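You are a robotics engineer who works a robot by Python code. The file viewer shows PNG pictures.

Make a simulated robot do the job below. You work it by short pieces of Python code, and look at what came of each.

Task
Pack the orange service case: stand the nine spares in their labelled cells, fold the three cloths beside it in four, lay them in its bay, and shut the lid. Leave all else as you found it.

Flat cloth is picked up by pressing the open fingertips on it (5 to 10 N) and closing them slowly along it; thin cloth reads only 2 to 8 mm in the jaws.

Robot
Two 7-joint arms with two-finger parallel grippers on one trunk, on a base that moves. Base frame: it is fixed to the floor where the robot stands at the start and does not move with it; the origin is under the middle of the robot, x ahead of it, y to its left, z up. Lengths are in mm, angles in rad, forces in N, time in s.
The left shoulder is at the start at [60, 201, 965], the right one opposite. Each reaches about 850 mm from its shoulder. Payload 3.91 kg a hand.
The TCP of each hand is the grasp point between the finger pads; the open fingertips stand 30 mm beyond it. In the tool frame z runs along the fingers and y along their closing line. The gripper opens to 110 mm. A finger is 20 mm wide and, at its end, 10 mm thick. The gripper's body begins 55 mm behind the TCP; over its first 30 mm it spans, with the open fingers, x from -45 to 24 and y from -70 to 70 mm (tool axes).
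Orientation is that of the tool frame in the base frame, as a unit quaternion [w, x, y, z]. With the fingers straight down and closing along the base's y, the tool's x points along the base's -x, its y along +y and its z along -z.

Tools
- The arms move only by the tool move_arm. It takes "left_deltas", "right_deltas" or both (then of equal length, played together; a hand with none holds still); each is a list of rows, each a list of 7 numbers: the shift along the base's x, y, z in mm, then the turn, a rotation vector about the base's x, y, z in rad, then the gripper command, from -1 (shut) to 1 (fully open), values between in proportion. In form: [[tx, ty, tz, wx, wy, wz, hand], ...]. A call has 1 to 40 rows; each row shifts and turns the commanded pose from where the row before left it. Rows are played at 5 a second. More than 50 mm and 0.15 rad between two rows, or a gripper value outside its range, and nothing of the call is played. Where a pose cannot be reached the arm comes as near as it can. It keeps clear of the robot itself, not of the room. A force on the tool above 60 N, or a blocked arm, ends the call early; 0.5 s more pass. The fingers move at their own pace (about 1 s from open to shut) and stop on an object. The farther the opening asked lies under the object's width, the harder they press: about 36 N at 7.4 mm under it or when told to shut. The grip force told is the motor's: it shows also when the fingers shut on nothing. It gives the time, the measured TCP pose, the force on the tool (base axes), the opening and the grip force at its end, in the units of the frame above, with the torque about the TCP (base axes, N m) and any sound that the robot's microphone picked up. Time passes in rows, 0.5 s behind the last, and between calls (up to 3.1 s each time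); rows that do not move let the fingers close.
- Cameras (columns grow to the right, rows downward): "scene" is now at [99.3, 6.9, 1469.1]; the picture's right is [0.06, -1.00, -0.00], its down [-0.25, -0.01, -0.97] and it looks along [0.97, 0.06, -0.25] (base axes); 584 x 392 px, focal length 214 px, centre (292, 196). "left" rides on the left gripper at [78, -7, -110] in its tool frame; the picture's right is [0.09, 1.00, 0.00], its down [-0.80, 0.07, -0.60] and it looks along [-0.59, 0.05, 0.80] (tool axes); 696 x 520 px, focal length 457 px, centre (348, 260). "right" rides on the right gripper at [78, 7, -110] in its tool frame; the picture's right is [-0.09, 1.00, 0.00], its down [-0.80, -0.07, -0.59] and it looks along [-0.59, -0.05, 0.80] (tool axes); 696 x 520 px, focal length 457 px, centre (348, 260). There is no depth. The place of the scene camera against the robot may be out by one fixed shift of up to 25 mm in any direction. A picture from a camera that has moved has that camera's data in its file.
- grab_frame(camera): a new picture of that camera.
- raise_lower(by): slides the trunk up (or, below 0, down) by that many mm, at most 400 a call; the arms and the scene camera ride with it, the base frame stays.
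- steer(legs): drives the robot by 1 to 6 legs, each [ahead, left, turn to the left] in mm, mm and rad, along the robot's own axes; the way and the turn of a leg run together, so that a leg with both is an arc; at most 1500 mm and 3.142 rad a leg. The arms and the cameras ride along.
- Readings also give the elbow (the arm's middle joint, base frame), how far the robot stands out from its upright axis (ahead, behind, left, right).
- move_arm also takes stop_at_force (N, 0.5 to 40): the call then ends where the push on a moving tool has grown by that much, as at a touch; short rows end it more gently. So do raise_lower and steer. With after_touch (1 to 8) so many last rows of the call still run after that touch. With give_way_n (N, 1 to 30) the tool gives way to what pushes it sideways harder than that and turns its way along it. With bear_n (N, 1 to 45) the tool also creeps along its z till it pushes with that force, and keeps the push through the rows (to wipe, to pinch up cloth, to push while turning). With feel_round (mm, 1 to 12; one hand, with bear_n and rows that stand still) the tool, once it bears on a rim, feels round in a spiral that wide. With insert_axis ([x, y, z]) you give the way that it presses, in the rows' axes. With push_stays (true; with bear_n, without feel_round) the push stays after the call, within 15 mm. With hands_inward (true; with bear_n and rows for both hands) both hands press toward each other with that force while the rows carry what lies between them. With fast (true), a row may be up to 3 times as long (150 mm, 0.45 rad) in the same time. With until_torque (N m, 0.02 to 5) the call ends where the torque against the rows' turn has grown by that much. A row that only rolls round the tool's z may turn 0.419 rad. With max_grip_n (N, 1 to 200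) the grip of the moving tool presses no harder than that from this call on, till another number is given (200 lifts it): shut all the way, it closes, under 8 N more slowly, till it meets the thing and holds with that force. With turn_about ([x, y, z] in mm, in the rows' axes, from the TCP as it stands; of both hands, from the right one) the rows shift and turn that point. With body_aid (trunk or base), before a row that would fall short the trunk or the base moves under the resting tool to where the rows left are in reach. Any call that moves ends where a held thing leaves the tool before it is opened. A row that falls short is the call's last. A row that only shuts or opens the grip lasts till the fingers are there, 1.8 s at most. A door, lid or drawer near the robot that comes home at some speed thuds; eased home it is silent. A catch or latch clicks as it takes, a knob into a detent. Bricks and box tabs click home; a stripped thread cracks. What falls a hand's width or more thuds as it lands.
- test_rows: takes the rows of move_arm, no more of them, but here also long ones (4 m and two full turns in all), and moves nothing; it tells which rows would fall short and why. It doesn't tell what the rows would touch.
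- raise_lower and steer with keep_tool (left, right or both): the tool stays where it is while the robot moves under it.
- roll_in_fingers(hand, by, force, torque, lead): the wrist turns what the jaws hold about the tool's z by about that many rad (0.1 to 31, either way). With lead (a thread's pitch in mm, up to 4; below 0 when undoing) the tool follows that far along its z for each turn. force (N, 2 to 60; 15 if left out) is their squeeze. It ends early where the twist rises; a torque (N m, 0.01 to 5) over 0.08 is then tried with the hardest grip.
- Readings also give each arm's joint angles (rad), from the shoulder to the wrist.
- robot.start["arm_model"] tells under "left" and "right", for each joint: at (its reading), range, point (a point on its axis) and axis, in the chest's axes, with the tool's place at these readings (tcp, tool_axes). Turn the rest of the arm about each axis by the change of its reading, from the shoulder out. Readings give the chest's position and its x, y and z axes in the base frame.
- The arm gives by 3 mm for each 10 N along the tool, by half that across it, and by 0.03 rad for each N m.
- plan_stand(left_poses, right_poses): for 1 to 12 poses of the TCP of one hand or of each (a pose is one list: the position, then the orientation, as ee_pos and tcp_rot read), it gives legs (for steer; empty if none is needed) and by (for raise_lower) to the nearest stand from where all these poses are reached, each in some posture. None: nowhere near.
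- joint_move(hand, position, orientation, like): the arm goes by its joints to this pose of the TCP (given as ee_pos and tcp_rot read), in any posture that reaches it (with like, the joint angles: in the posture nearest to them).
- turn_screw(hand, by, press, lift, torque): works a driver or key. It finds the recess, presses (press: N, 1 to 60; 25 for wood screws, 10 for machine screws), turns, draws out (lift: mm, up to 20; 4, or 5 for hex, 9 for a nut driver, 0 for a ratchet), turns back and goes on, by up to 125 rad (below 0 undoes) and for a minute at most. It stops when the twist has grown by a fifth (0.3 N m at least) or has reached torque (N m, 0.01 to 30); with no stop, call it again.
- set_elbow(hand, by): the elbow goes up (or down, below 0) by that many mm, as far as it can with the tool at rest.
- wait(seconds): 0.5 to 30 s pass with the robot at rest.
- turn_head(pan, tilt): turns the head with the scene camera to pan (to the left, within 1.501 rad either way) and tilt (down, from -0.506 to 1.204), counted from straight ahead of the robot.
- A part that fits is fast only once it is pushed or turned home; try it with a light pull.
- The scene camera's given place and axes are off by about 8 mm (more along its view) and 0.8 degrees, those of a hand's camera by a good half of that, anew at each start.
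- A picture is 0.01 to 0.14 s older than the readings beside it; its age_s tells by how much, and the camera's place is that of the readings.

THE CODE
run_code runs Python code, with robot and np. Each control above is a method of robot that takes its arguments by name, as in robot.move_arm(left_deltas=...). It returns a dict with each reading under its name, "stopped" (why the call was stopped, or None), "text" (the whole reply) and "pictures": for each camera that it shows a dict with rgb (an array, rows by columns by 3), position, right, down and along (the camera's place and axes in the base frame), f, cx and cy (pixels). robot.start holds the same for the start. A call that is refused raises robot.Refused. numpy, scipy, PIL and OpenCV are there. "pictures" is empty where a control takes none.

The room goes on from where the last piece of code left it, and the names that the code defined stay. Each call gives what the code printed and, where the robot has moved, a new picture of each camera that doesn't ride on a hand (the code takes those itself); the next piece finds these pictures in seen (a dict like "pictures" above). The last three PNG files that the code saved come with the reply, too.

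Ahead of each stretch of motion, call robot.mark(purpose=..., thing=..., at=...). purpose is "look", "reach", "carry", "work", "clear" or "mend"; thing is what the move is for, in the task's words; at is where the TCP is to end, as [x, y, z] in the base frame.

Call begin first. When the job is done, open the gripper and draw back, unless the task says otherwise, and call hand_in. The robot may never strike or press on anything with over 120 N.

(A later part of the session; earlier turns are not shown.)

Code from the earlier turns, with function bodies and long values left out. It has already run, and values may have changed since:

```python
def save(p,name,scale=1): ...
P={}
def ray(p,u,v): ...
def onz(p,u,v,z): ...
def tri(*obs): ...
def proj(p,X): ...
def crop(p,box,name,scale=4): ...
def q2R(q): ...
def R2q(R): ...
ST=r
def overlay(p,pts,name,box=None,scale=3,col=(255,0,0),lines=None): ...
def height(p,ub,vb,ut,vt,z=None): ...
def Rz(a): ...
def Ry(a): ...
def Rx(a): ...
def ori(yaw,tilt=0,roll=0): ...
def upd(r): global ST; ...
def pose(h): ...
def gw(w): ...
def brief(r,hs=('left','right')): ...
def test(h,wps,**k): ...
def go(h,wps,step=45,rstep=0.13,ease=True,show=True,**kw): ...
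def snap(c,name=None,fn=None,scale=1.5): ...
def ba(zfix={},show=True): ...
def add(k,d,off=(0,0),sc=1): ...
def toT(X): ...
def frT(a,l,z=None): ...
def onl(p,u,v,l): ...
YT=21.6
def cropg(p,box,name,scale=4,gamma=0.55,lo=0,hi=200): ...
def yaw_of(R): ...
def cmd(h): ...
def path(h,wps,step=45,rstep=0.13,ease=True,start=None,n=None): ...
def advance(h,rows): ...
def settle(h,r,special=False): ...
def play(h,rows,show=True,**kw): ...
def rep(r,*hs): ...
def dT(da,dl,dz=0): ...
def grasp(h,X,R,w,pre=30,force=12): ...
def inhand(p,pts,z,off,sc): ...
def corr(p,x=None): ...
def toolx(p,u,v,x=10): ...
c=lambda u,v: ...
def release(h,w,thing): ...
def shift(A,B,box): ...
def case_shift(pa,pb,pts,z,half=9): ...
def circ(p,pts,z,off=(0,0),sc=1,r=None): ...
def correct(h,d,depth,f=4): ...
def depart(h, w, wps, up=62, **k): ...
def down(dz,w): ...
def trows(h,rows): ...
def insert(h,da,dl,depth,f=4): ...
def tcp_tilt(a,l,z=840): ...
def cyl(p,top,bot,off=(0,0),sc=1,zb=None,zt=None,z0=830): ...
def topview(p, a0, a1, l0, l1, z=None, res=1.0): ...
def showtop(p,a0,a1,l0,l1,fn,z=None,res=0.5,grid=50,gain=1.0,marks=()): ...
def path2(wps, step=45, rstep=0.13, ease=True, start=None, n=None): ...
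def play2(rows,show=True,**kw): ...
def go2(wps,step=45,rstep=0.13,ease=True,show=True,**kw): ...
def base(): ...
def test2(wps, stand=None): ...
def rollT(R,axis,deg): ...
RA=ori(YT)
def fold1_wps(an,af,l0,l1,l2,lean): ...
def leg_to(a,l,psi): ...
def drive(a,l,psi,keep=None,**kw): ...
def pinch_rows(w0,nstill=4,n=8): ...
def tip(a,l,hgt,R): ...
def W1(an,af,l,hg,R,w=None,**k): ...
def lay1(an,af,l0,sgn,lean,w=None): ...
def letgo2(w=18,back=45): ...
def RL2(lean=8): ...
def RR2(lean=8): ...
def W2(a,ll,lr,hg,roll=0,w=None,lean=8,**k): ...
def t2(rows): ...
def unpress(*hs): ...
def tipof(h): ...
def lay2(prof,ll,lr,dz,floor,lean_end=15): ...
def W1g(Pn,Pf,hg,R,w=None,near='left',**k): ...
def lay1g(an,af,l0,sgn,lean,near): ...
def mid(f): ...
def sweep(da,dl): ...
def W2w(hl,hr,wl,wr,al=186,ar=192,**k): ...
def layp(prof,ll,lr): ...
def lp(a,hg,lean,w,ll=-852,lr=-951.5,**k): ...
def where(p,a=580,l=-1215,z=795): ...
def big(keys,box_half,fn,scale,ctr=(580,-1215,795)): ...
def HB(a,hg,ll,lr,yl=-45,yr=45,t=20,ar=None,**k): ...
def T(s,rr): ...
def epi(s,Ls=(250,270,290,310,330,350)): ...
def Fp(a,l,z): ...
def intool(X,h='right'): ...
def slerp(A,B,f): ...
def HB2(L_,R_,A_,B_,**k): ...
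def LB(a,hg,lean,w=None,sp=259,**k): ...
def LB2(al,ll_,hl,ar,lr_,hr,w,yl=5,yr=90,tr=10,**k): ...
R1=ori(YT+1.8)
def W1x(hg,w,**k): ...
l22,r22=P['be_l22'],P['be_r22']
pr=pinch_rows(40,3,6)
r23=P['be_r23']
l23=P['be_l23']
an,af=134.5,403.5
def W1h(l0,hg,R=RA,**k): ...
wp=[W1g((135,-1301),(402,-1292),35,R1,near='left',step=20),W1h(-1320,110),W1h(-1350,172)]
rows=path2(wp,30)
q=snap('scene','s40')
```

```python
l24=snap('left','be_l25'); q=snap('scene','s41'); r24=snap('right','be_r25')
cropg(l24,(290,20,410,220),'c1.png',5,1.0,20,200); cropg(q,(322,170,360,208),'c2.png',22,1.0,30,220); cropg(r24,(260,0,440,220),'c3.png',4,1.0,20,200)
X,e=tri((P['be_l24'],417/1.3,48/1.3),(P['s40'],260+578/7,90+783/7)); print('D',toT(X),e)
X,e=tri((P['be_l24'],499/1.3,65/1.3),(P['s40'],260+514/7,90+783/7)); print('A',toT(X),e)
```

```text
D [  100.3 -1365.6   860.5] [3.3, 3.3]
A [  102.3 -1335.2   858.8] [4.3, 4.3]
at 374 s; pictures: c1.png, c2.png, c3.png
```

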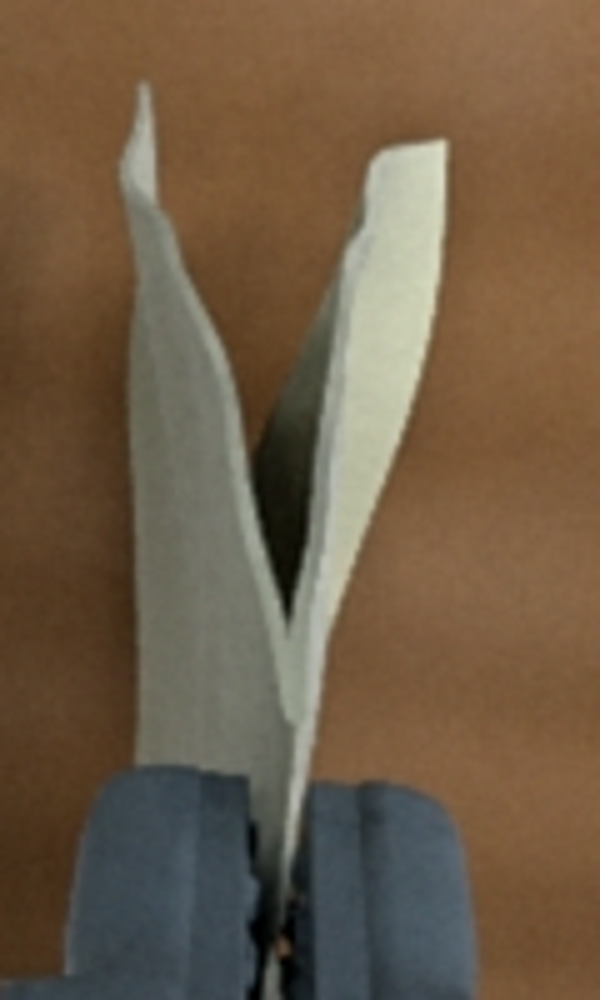

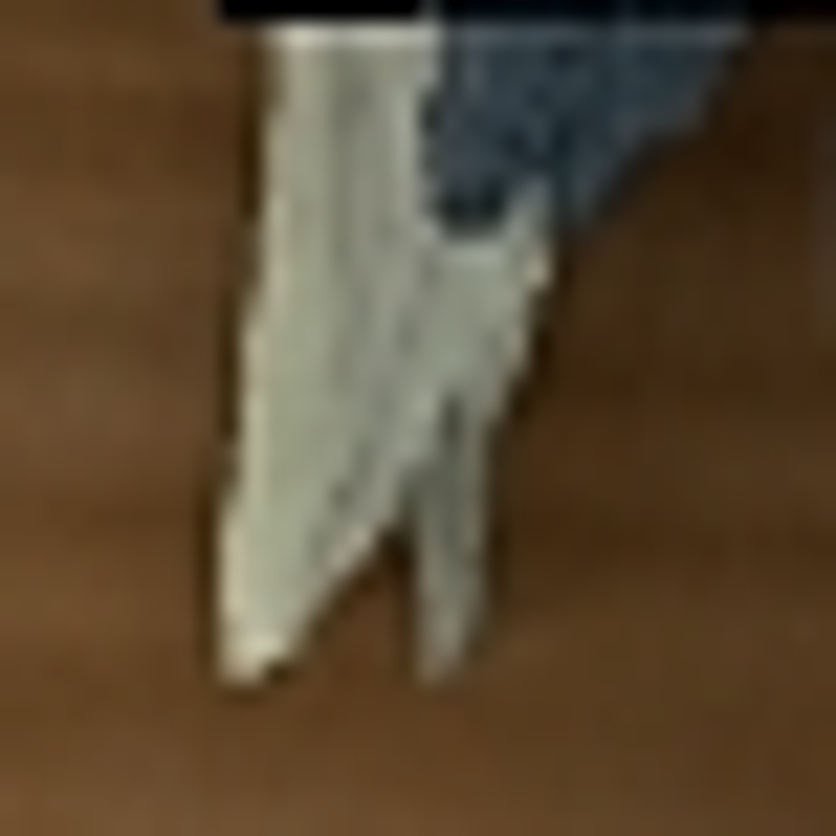

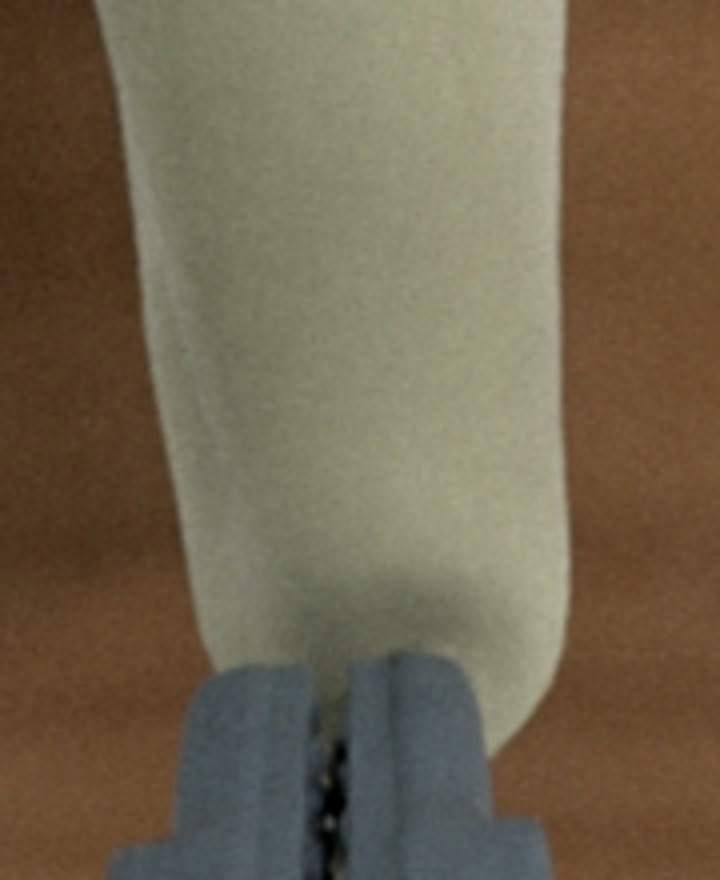

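```python
l0=-1348
prof=[(18,141,0),(58,125,.1),(98,100,.3),(136,64,.6),(166,28,.9),(181,7,1)]
wp=[]
for x,hg,f in prof:
    ph=np.radians(80*f); dz=12
    wp.append(dict(left=(tip(135.3,l0+x,hg,RA),RA),right=(tip(401.5,l0+x+dz*np.sin(ph),hg+dz*np.cos(ph)+2*f,RA),RA)))
rows=path2(wp,24); print(t2(rows),len(rows['left']))
robot.mark(purpose='work',thing='beige cloth',at=list(map(float,wp[-1]['right'][0])))
r=play2(rows)
snap('right','be_r26','gr.png',1.3); snap('left','be_l26','gl.png',1.3)
```

```text
every row is in reach 13
left t 378.0 T [  136.4 -1167.1   820.1] err [1.  0.3 1.6] rot [-0.1 -0.1  0.4] yawT 0.4 F [-0.1, -0.4, 0.3] w 2.4 g 36.1 stopped None
right t 378.0 T [  400.7 -1155.5   822.4] err [-0.7 -0.6 -0.2] rot [-0.1 -0.2 -0. ] yawT -0.0 F [0.1, -0.3, 0.3] w 1.8 g 35.9 stopped None
at 378 s; pictures: scene, gr.png, gl.png
```

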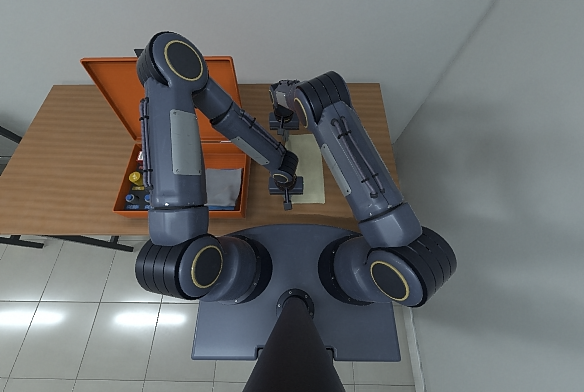

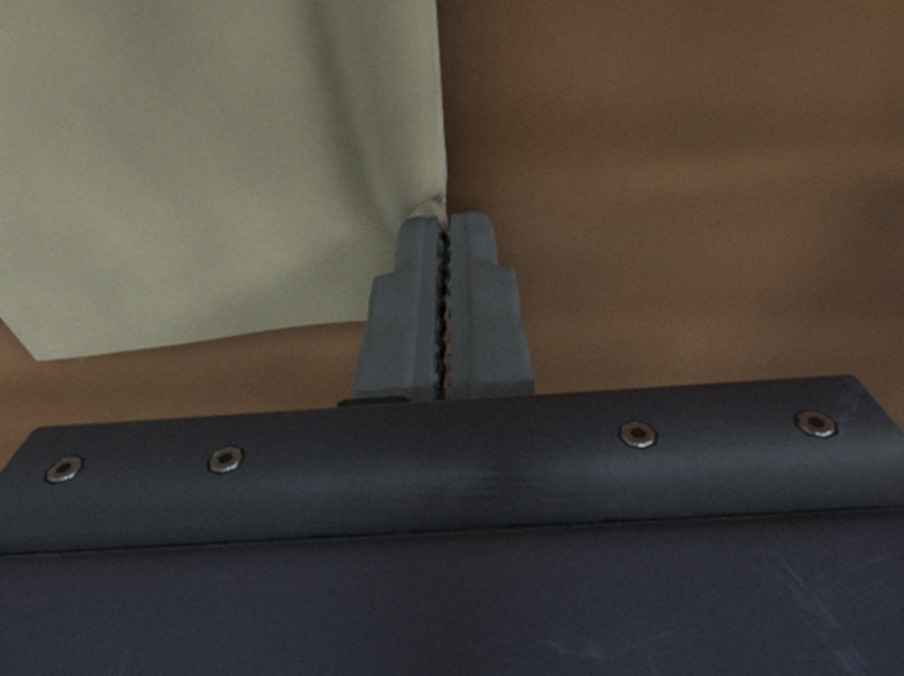

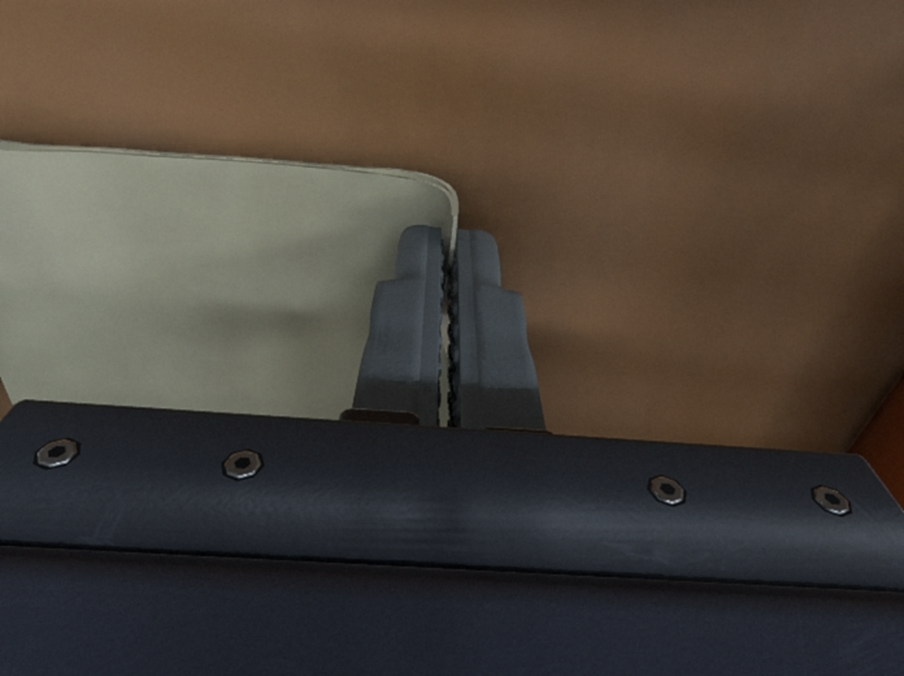

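```python
g=gw(22)
robot.mark(purpose='work',thing='beige cloth',at=list(map(float,pose('right')[0]+dT(0,24,49))))
r=play2(dict(left=sweep(0,34),right=sweep(0,22)),show=False)
wp=[dict(left=(tip(175,-1128,80,ori(YT-35,3)),ori(YT-35,3),50),right=(tip(375,-1235,80,ori(YT+40,3)),ori(YT+40,3),50)),
    dict(left=(tip(262,-1140,75,RL2()),RL2(),64),right=(tip(270,-1295,75,RR2()),RR2(),80))]
rows=path2(wp,40,rstep=0.145); print(t2(rows),len(rows['left']))
robot.mark(purpose='reach',thing='beige cloth',at=list(map(float,wp[-1]['right'][0])))
r=play2(rows)
q=snap('scene','s42'); showtop(q,60,480,-1400,-1060,'c2.png',z=782,res=0.45); snap('right','be_r27','gr.png',1.5); snap('left','be_l27','gl.png',1.5)
```

```text
every row is in reach 13
left t 383.6 T [  263.5 -1136.2   886.5] err [1.6 0.2 0.3] rot [-0.1  0.3  0.5] yawT -89.5 F [0.2, -0.3, 0.0] w 63.4 g 0.1 stopped None
right t 383.6 T [  270.4 -1299.4   886. ] err [ 0.5 -0.1 -0.2] rot [-0.1 -0.1  0.2] yawT 90.2 F [0.1, -0.3, 0.1] w 80.8 g 0.0 stopped None
at 384 s; pictures: scene, c2.png, gr.png, gl.png
```

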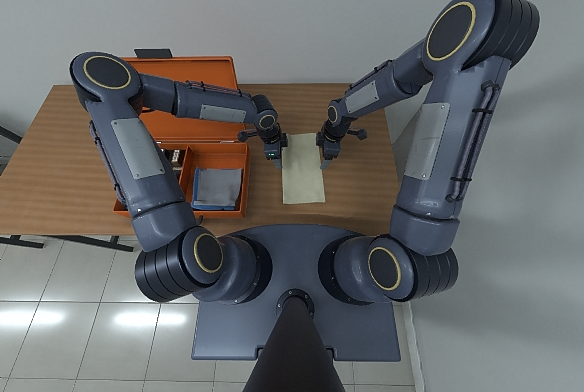

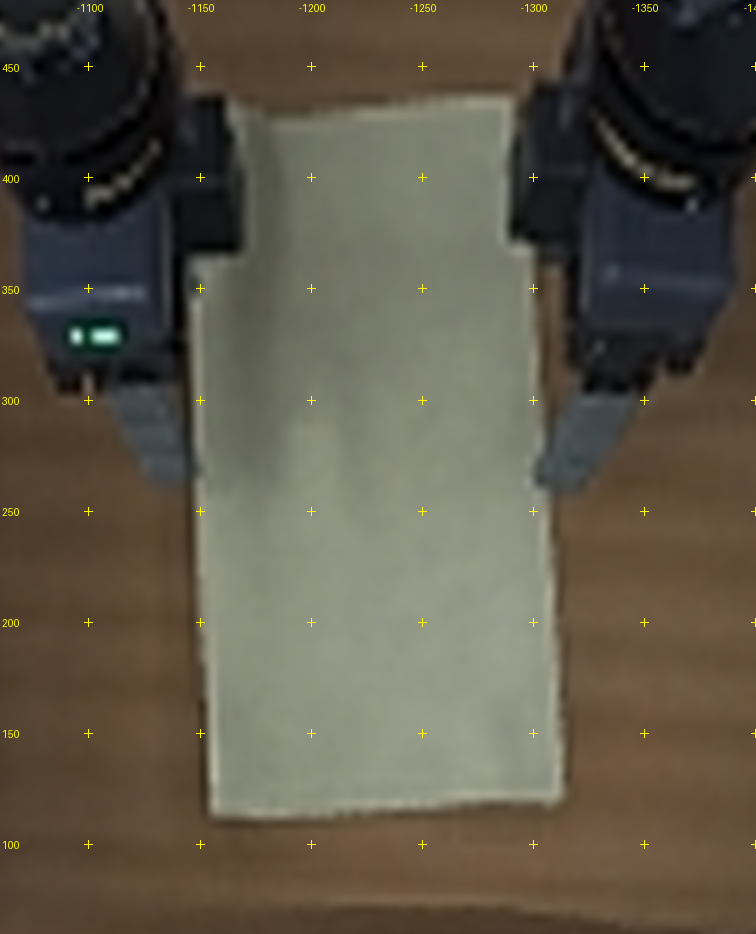

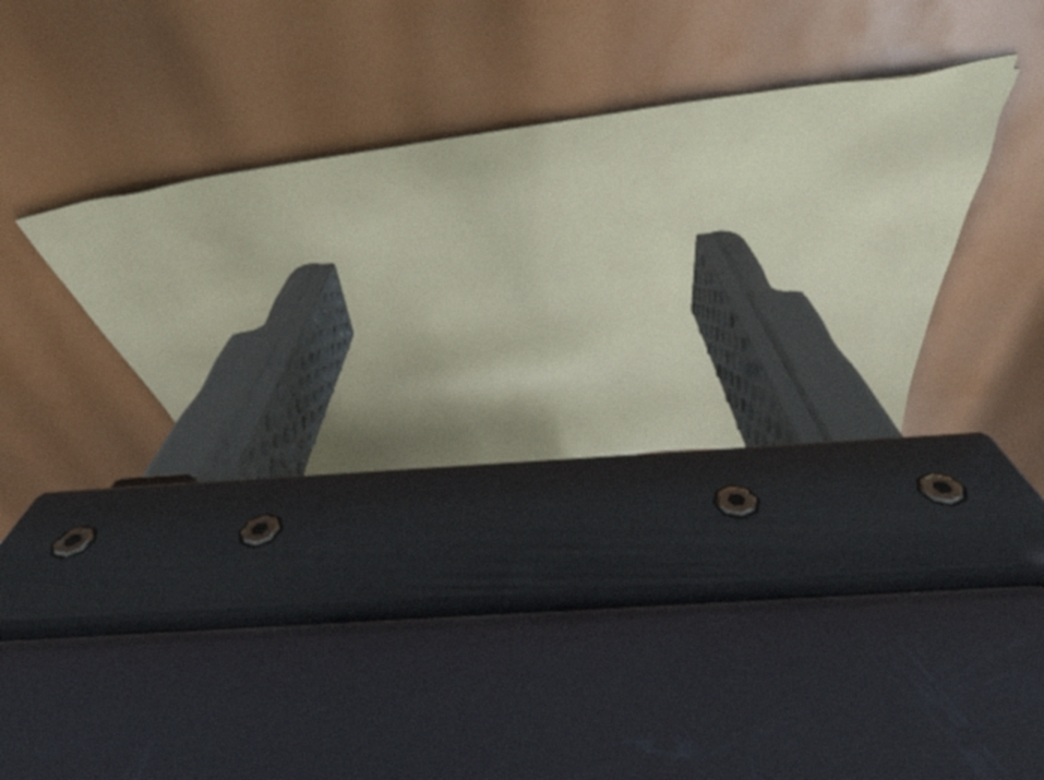

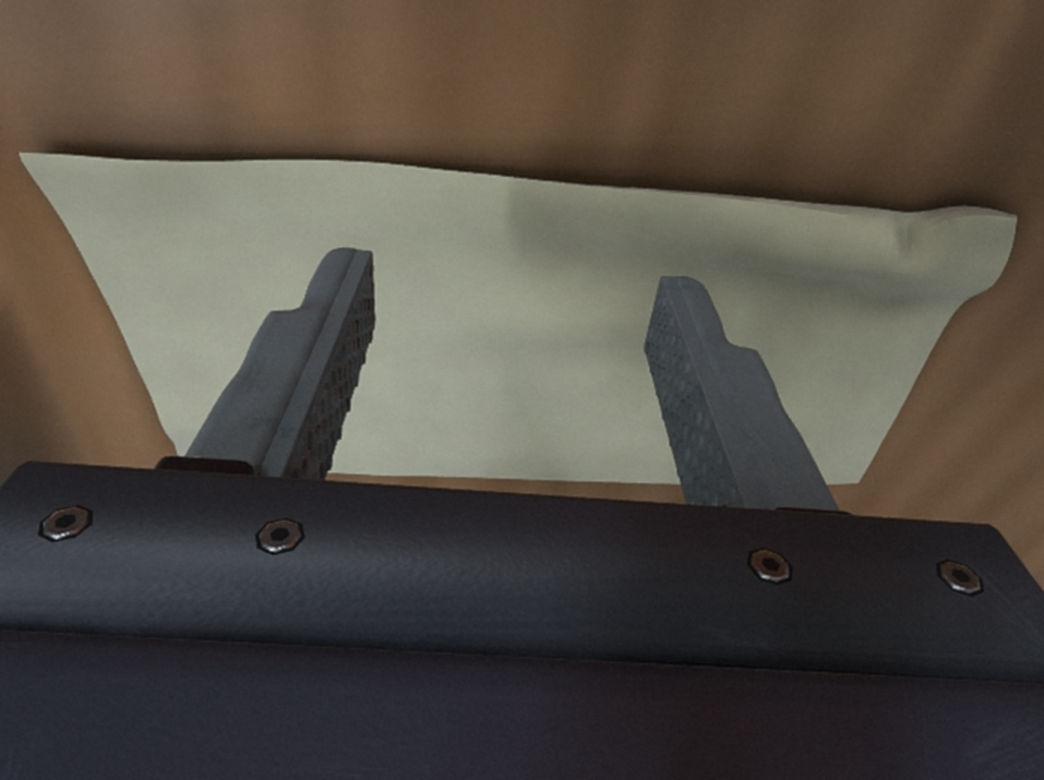

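```python
r27,l27=P['be_r27'],P['be_l27']
c=dict(Dn=toT(onz(r27,1016/1.5,55/1.5,783)),An=toT(onz(r27,1019/1.5,68/1.5,781)),Cf=toT(onz(r27,16/1.5,219/1.5,783)),midR=toT(onz(r27,530/1.5,125/1.5,783)),
 Fn=toT(onz(l27,20/1.5,153/1.5,785)),Ff=toT(onz(l27,1016/1.5,216/1.5,793)),Ff2=toT(onz(l27,965/1.5,303/1.5,783)),midL=toT(onz(l27,530/1.5,178/1.5,786)),Cf_l=toT(onz(l27,860/1.5,482/1.5,783)),nearL=toT(onz(l27,70/1.5,230/1.5,783)))
for k,v in c.items(): print(k,v)
```

```text
Dn [  128.6 -1312.5   783. ]
An [  124.9 -1308.    781. ]
Cf [  436.6 -1288.6   783. ]
midR [  266.1 -1304.8   783. ]
Fn [  107.9 -1153.8   785. ]
Ff [  416.7 -1138.4   793. ]
Ff2 [  427.6 -1178.5   783. ]
midL [  265.8 -1145.1   786. ]
Cf_l [  435.4 -1282.4   783. ]
nearL [  112.1 -1181.9   783. ]
at 384 s; pictures: none, as the robot has not moved
```

```python
RLb,RRb=ori(YT-86,8),ori(YT+94,8)
PL=(268,-1169); PR=(277,-1269)
def W2b(hl,hr,wl,wr,**k): return dict(left=(tip(*PL,hl,RLb),RLb,wl),right=(tip(*PR,hr,RRb),RRb,wr),**k)
wp=[W2b(28,62,60,80),W2b(8,60,60,80,step=14)]
rows=path2(wp,28); print(t2(rows))
robot.mark(purpose='reach',thing='beige cloth',at=list(map(float,wp[-1]['left'][0])))
r=play2(rows,show=False)
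r=play('left',pinch_rows(60,3,8),bear_n=6); unpress('left')
robot.mark(purpose='work',thing='beige cloth',at=list(map(float,pose('left')[0]+[0,0,37])))
r=play('left',[[0,0,12,0,0,0,-1],[0,0,16,0,0,0,-1],[0,0,12,0,0,0,-1]])
snap('right','be_r28','gr.png',1.5); snap('left','be_l28','gl.png',1.3)
```

```text
every row is in reach
left t 393.7 T [  268.7 -1167.2   812.4] err [0. 0. 0.] rot [0. 0. 0.] yawT -85.9 F [-0.9, 0.6, 6.2] w 5.8 g 5.2 stopped None
left t 394.7 T [  268.2 -1166.5   850.9] err [-0.7  0.5  1.5] rot [-0.2 -0.  -0. ] yawT -85.9 F [0.1, -0.2, -0.2] w 5.4 g 4.5 stopped None
at 395 s; pictures: scene, gr.png, gl.png
```

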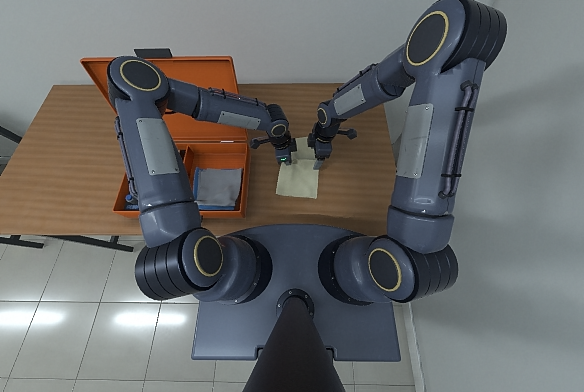

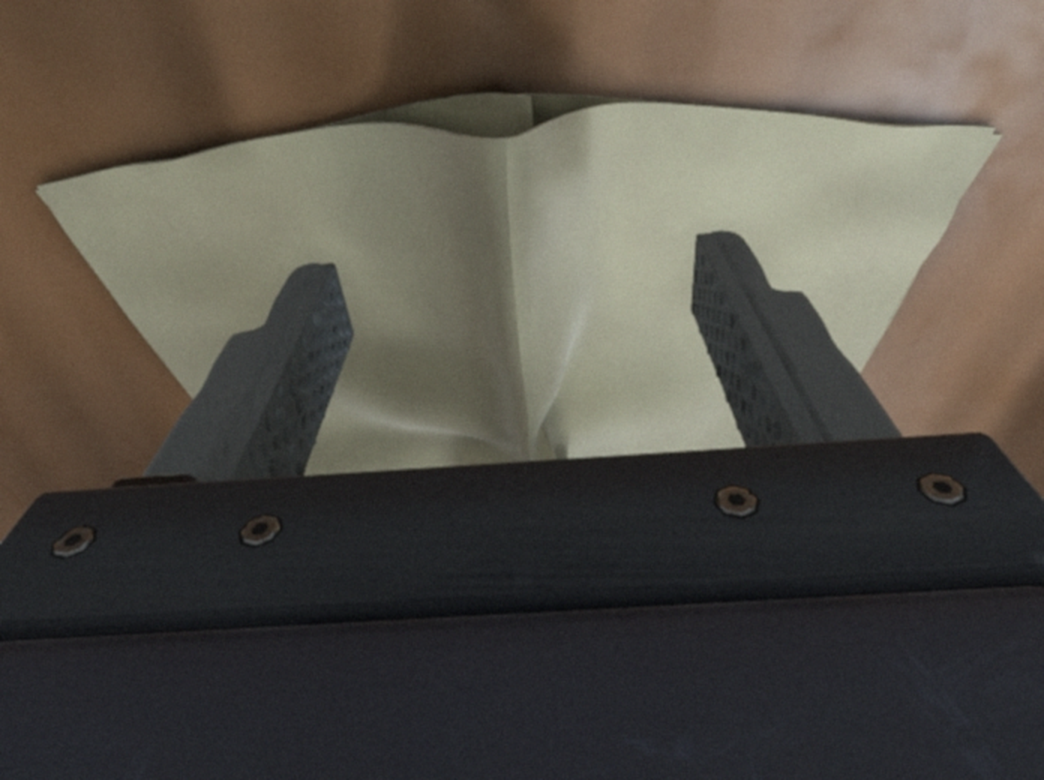

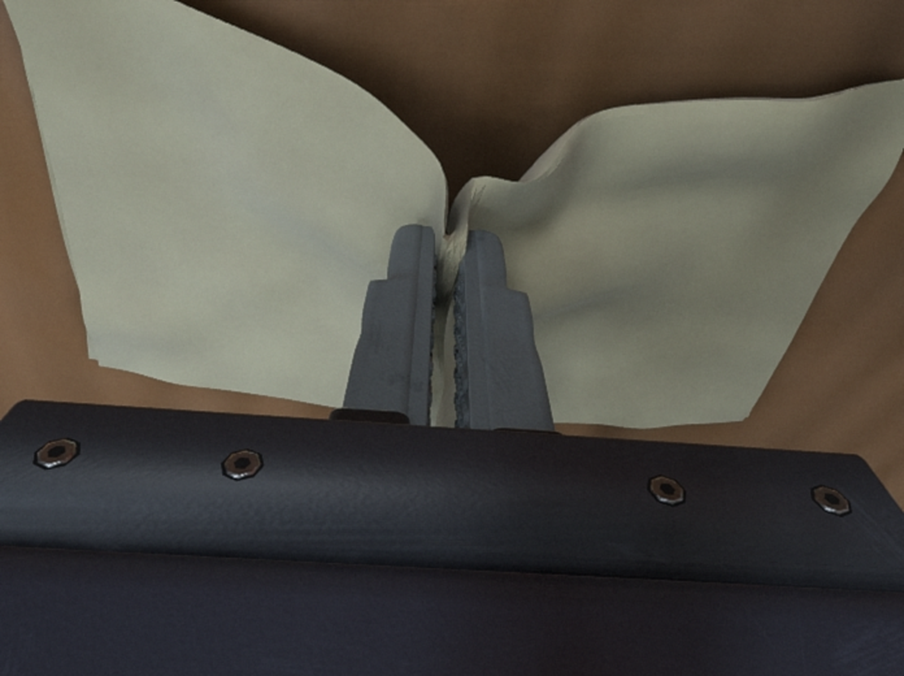

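```python
r28=P['be_r28']
for nm,(u,v),zs in [('bottom ridge',(530,95),(783,790,797)),('top ridge',(507,138),(795,805,815)),('bottom edge',(440,99),(781,786)),('near c',(1000,132),(782,)),('far c',(37,188),(782,)),('top near',(640,102),(784,)),('top far',(360,123),(784,))]:
    print(nm,[toT(onz(r28,u/1.5,v/1.5,z)) for z in zs])
print(toT(tipof('left')),toT(tipof('right')))
```

```text
bottom ridge [array([  273.8, -1293.5,   783. ]), array([  273.9, -1296.2,   790. ]), array([  274. , -1298.9,   797. ])]
top ridge [array([  280.1, -1287.1,   795. ]), array([  279.9, -1291.6,   805. ]), array([  279.7, -1296.1,   815. ])]
bottom edge [array([  298.3, -1292.1,   781. ]), array([  297.7, -1294.1,   786. ])]
near c [array([  141.3, -1280.2,   782. ])]
far c [array([  419.9, -1268.9,   782. ])]
top near [array([  244.2, -1291.4,   784. ])]
top far [array([  320.5, -1287.2,   784. ])]
[  269.  -1171.3   819.7] [  277.  -1269.    841.5]
at 395 s; pictures: none, as the robot has not moved
```

```python
PR=(278,-1265.5)
wps=[(tip(*PR,26,RRb),RRb,80),(tip(*PR,7,RRb),RRb,80)]
robot.mark(purpose='reach',thing='beige cloth',at=list(map(float,wps[-1][0])))
r=go('right',wps,step=20,show=False)
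rows=[[0,0,0,0,0,0,gw(80)]]*3+[[0,0,0,0,0,0,gw(w)] for w in (73,65,57,49,41,33,25,18)]
r=play('right',rows,bear_n=5); unpress('right')
snap('right','be_r29','gr.png',1.5)
```

```text
right t 400.7 T [  278.3 -1269.    813.9] err [0. 0. 0.] rot [0. 0. 0.] yawT 94.1 F [0.3, 0.7, 4.6] w 16.6 g 1.2 stopped None
at 401 s; pictures: scene, gr.png
```

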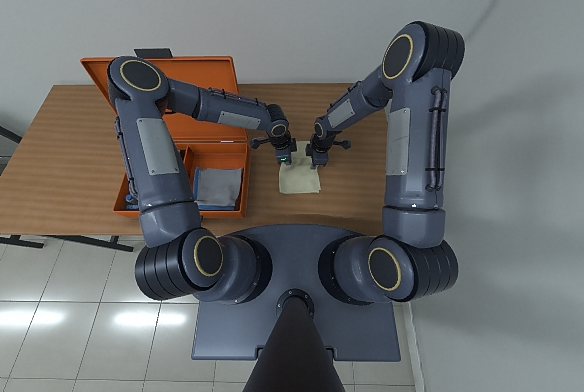

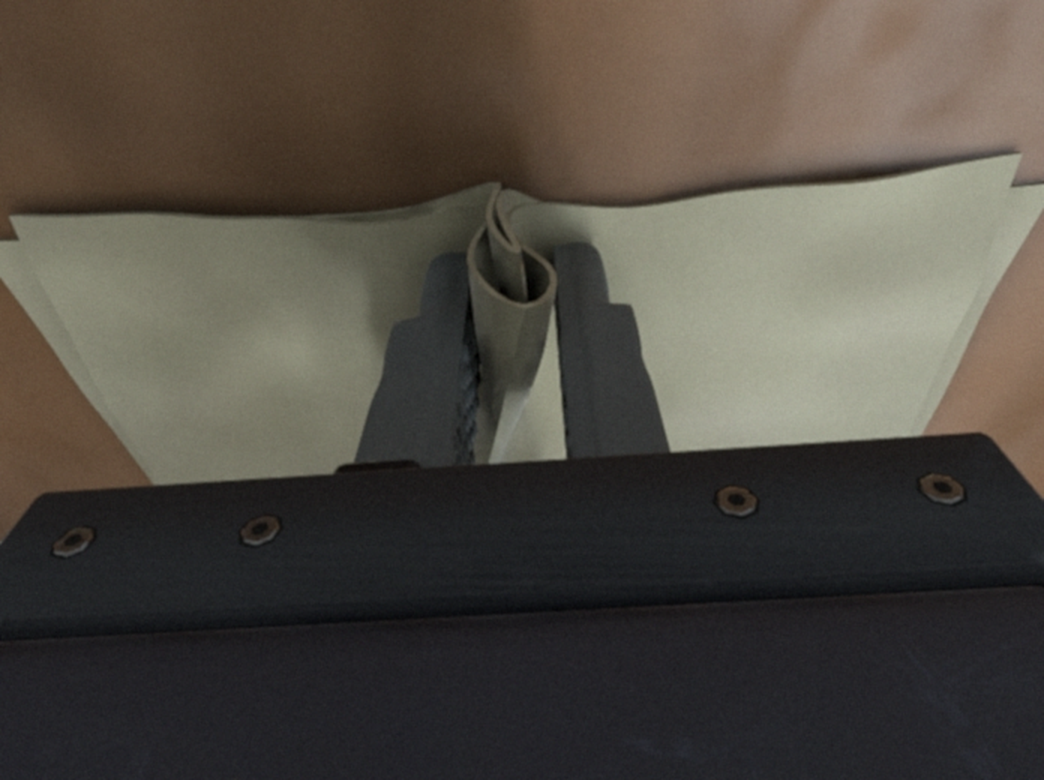

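```python
robot.mark(purpose='work',thing='beige cloth',at=list(map(float,tip(280,-1265,228,RR2()))))
r=play('right',[[0,0,6,0,0,0,gw(16)],[0,0,2,0,0,0,gw(9)],[0,0,0,0,0,0,-1]])
def W2c(al,ar,hl,hr,A_,B_,**k): return dict(left=(tip(al,-1171,hl,A_),A_),right=(tip(ar,-1266,hr,B_),B_),**k)
wp=[W2c(270,278,60,52,RLb,RRb,step=22),W2c(275,279,140,140,ori(YT-88,8),ori(YT+92,8)),W2c(280,280,228,228,RL2(),RR2())]
rows=path2(wp,32); print(t2(rows),len(rows['left']))
if ST['right_gripper_width']>3.2:
    r=play2(rows)
    q=snap('scene','s43'); cropg(q,(255,100,355,190),'c2.png',10,1.0,30,220); snap('right','be_r30','gr.png',1.3); snap('left','be_l30','gl.png',1.3)
else:
    snap('right','be_r30','gr.png',1.5)
```

```text
right t 402.1 T [  278.4 -1269.1   819.6] err [ 0.1 -0.1  0.7] rot [0. 0. 0.] yawT 94.1 F [0.2, -0.2, 0.0] w 4.2 g 33.8 stopped None
every row is in reach 9
left t 404.7 T [  279.8 -1166.   1040.4] err [-0.5  0.7  1.2] rot [-0.1  0.   0.2] yawT -89.8 F [0.1, 0.1, -0.3] w 5.4 g 4.1 stopped None
right t 404.7 T [  280.1 -1270.7  1040.8] err [ 0.3 -0.5  1.6] rot [ 0.4  0.1 -0.2] yawT 89.8 F [0.2, 0.0, -0.5] w 4.2 g 33.6 stopped None
at 405 s; pictures: scene, c2.png, gr.png, gl.png
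```

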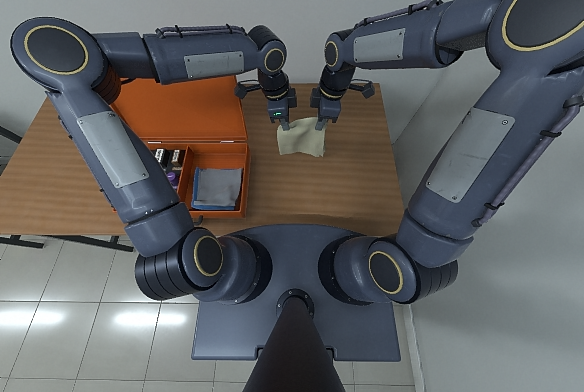

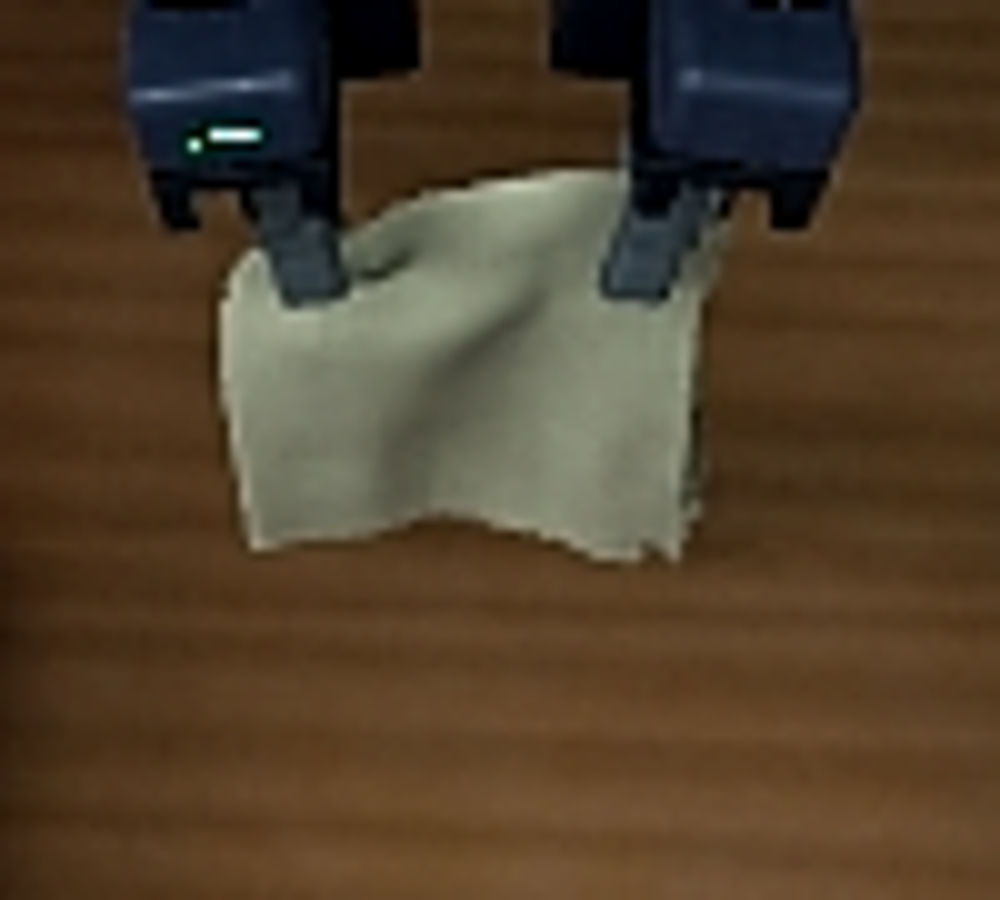

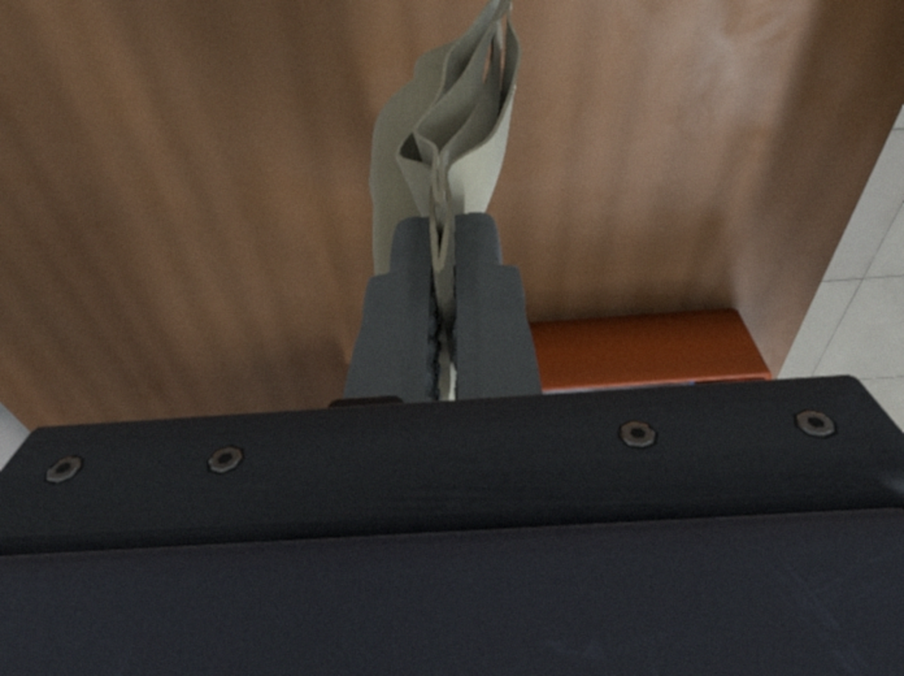

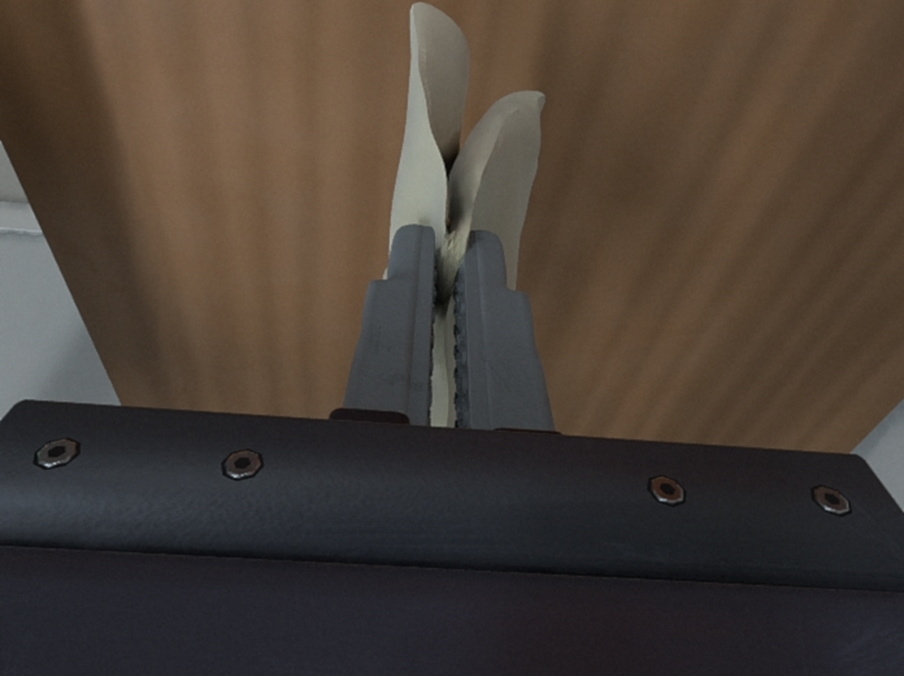

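```python
robot.mark(purpose='carry',thing='beige cloth',at=list(map(float,frT(210,-840,1040))))
r=drive(-256,-868,0)
print([toT(tipof(h)) for h in('left','right')])
for i in range(2): q=snap('scene','s44')
cropg(q,(255,100,355,205),'c2.png',10,1.0,20,220); snap('left','be_l31','gl.png',1.3); snap('right','be_r31','gr.png',1.3)
```

```text
leg [-6.94050e+01  3.28743e+02 -1.00000e-03] now [-257.8 -874.8] 0.29 chest z 1138.7 [530.0, 290.0, 400.0, 320.0]
left t 407.6 T [ 210.4 -839.9 1040. ] err [0. 0. 0.] rot [0. 0. 0.] yawT -89.4 F [-0.1, -0.4, 0.2] w 5.4 g 4.2 stopped None
right t 407.6 T [ 211.  -945.  1039.9] err [0. 0. 0.] rot [0. 0. 0.] yawT 90.1 F [0.3, 0.0, -0.1] w 4.2 g 33.7 stopped None
[array([ 210.4, -844.1, 1010.3]), array([ 211. , -940.8, 1010.2])]
at 408 s; pictures: scene, c2.png, gl.png, gr.png
```

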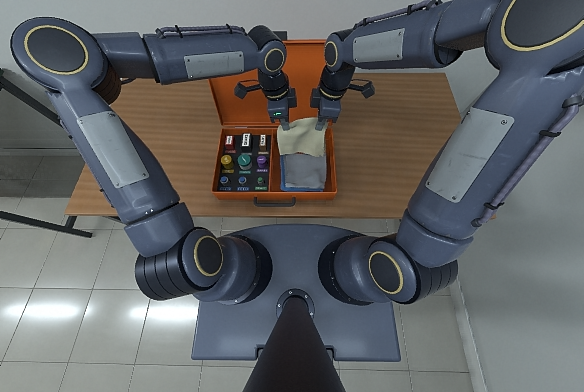

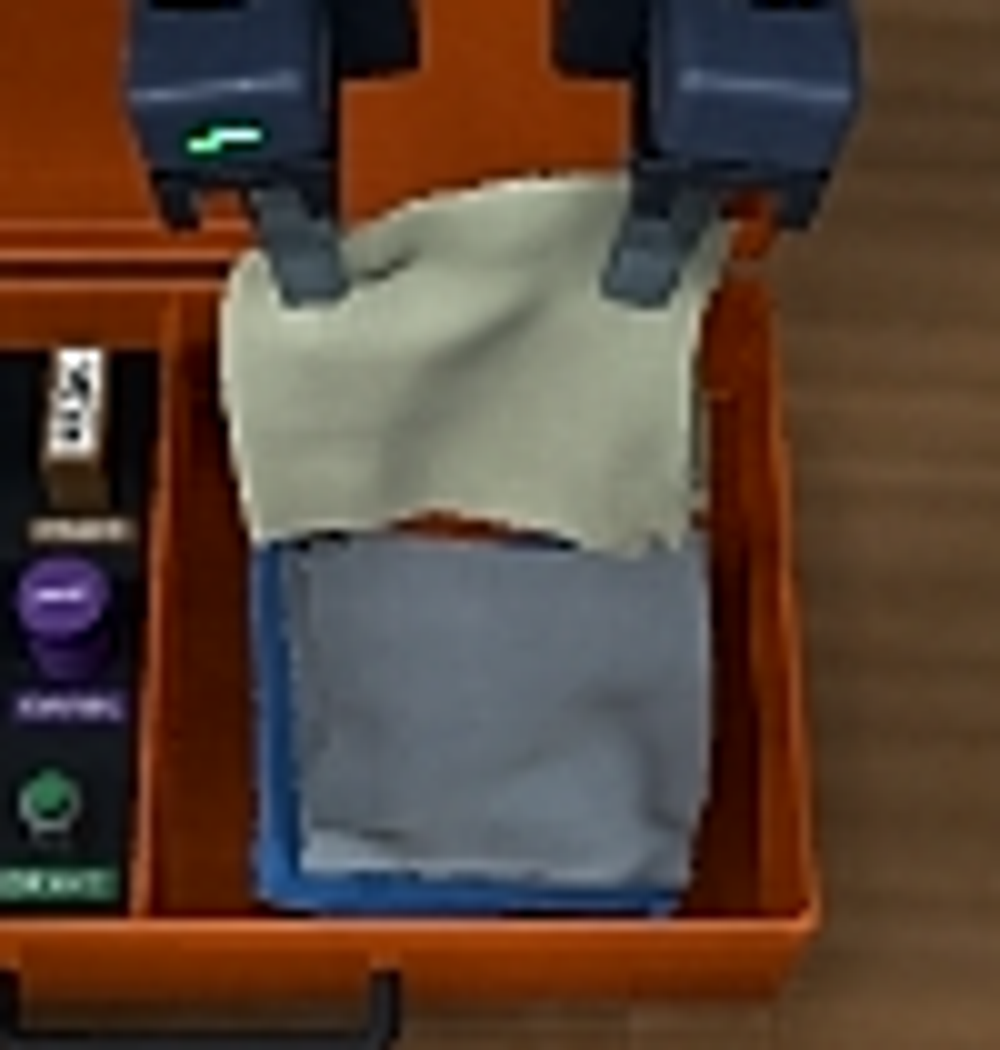

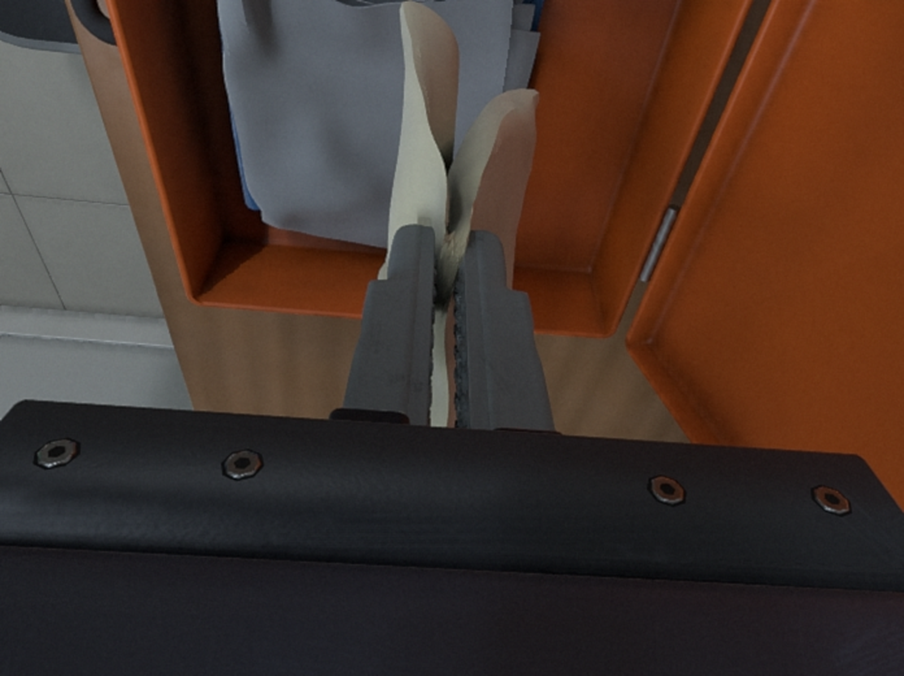

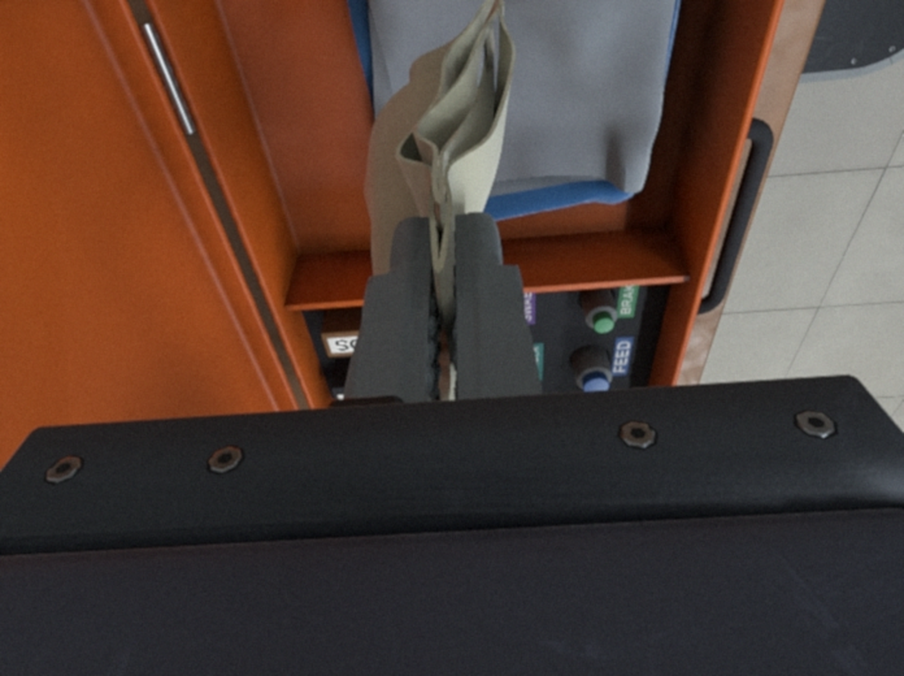

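```python
prof=[(250,203,3,0),(268,172,6,0),(283,150,9,0),(279,139,10,0),(250,125,10,.15),(210,103,11,.35),(172,73,13,.6),(146,51,15,.9),(134,43,15,1)]
wp=[]
for a,hg,lean,f in prof:
    ph=np.radians(75*f); dz=13
    A_,B_=rollT(RL2(),'l',-lean),rollT(RR2(),'l',-lean)
    wp.append(dict(left=(tip(a-dz*np.sin(ph),-848,hg+dz*np.cos(ph),A_),A_),right=(tip(a,-946,hg,B_),B_)))
rows=path2(wp,20); print(t2(rows),len(rows['left']))
robot.mark(purpose='carry',thing='beige cloth',at=list(map(float,wp[-1]['left'][0])))
r=play2(rows,stop_at_force=None) if False else play2(rows)
snap('left','be_l32','gl.png',1.3); snap('right','be_r32','gr.png',1.3)
```

```text
every row is in reach 17
left t 413.5 T [ 112.6 -842.5  857.1] err [-1.6  0.8  0.5] rot [-0.2  0.1 -0.1] yawT -90.0 F [0.4, -0.4, 0.5] w 5.6 g 4.3 stopped None
right t 413.5 T [ 125.6 -948.9  853.6] err [-1.1  1.   0.4] rot [ 0.1 -0.1  0.2] yawT 90.2 F [0.6, -0.1, 0.1] w 4.2 g 34.0 stopped None
at 414 s; pictures: scene, gl.png, gr.png
```

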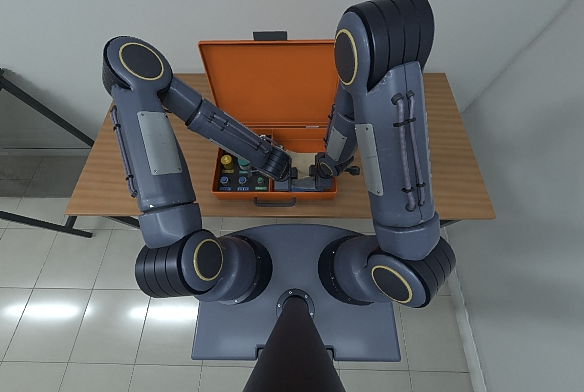

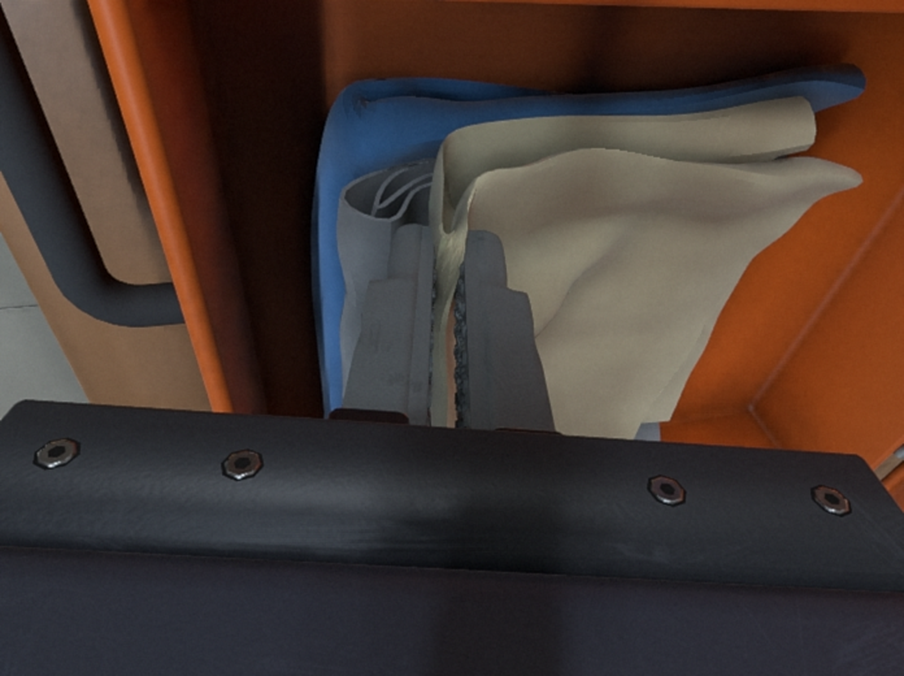

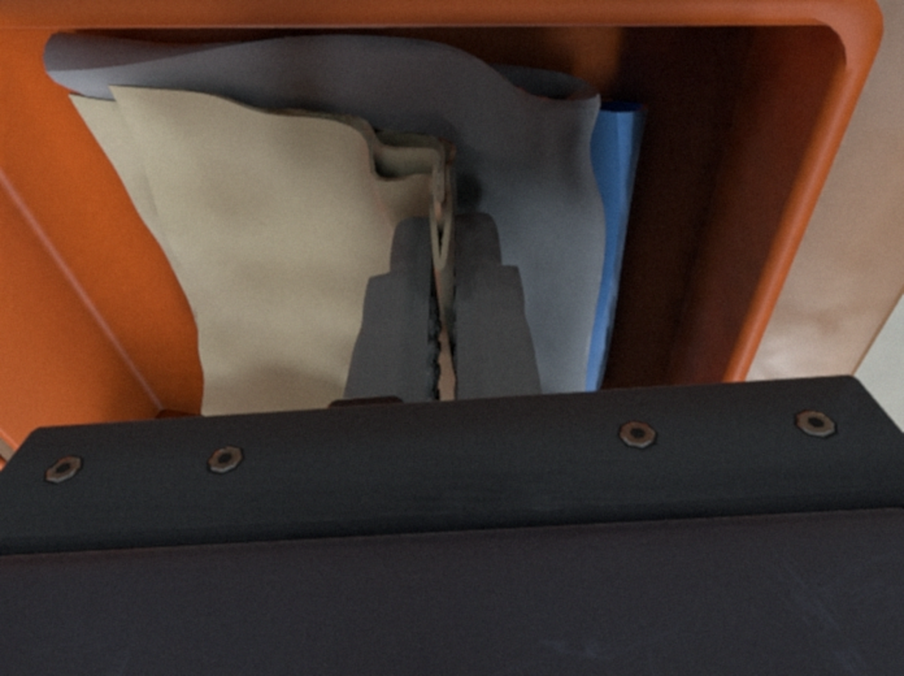

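```python
def lq(al,hl,ar,hr,lean,w,ll=-848,lr=-946,**k):
    A_,B_=rollT(RL2(),'l',-lean),rollT(RR2(),'l',-lean)
    return dict(left=(tip(al,ll,hl,A_),A_,w),right=(tip(ar,lr,hr,B_),B_,w),**k)
g=gw(22)
wp=[lq(113,48,120,45,14,22,step=9),lq(105,56,106,53,12,22,step=11),lq(99,78,99,76,10,22,step=16),lq(112,125,112,125,6,26,-842,-958,step=35),lq(150,190,150,190,0,40,-800,-1010,step=45)]
st={h:(*cmd(h),g) for h in('left','right')}
rows=path2(wp,start=st,ease=False)
rows={h:[[0,0,0,0,0,0,g]]+rows[h] for h in rows}
print(t2(rows),len(rows['left']))
robot.mark(purpose='clear',thing='beige cloth',at=list(map(float,wp[-1]['left'][0])))
r=play2(rows)
snap('scene','s45','s45.png',2); snap('left','be_l33','gl.png',1.5); snap('right','be_r33','gr.png',1.5)
```

```text
every row is in reach 9
left t 417.0 T [ 149.  -794.4 1001.4] err [-1.4  0.9  0.2] rot [ 0.1 -0.1  0.1] yawT -89.9 F [0.0, -0.1, 0.0] w 39.7 g 0.1 stopped None
right t 417.0 T [  149.3 -1013.3  1001.1] err [-1.   0.5 -0.1] rot [-0.1 -0.3  0.1] yawT 90.1 F [0.2, -0.3, 0.1] w 40.5 g 0.0 stopped None
at 417 s; pictures: scene, s45.png, gl.png, gr.png
```

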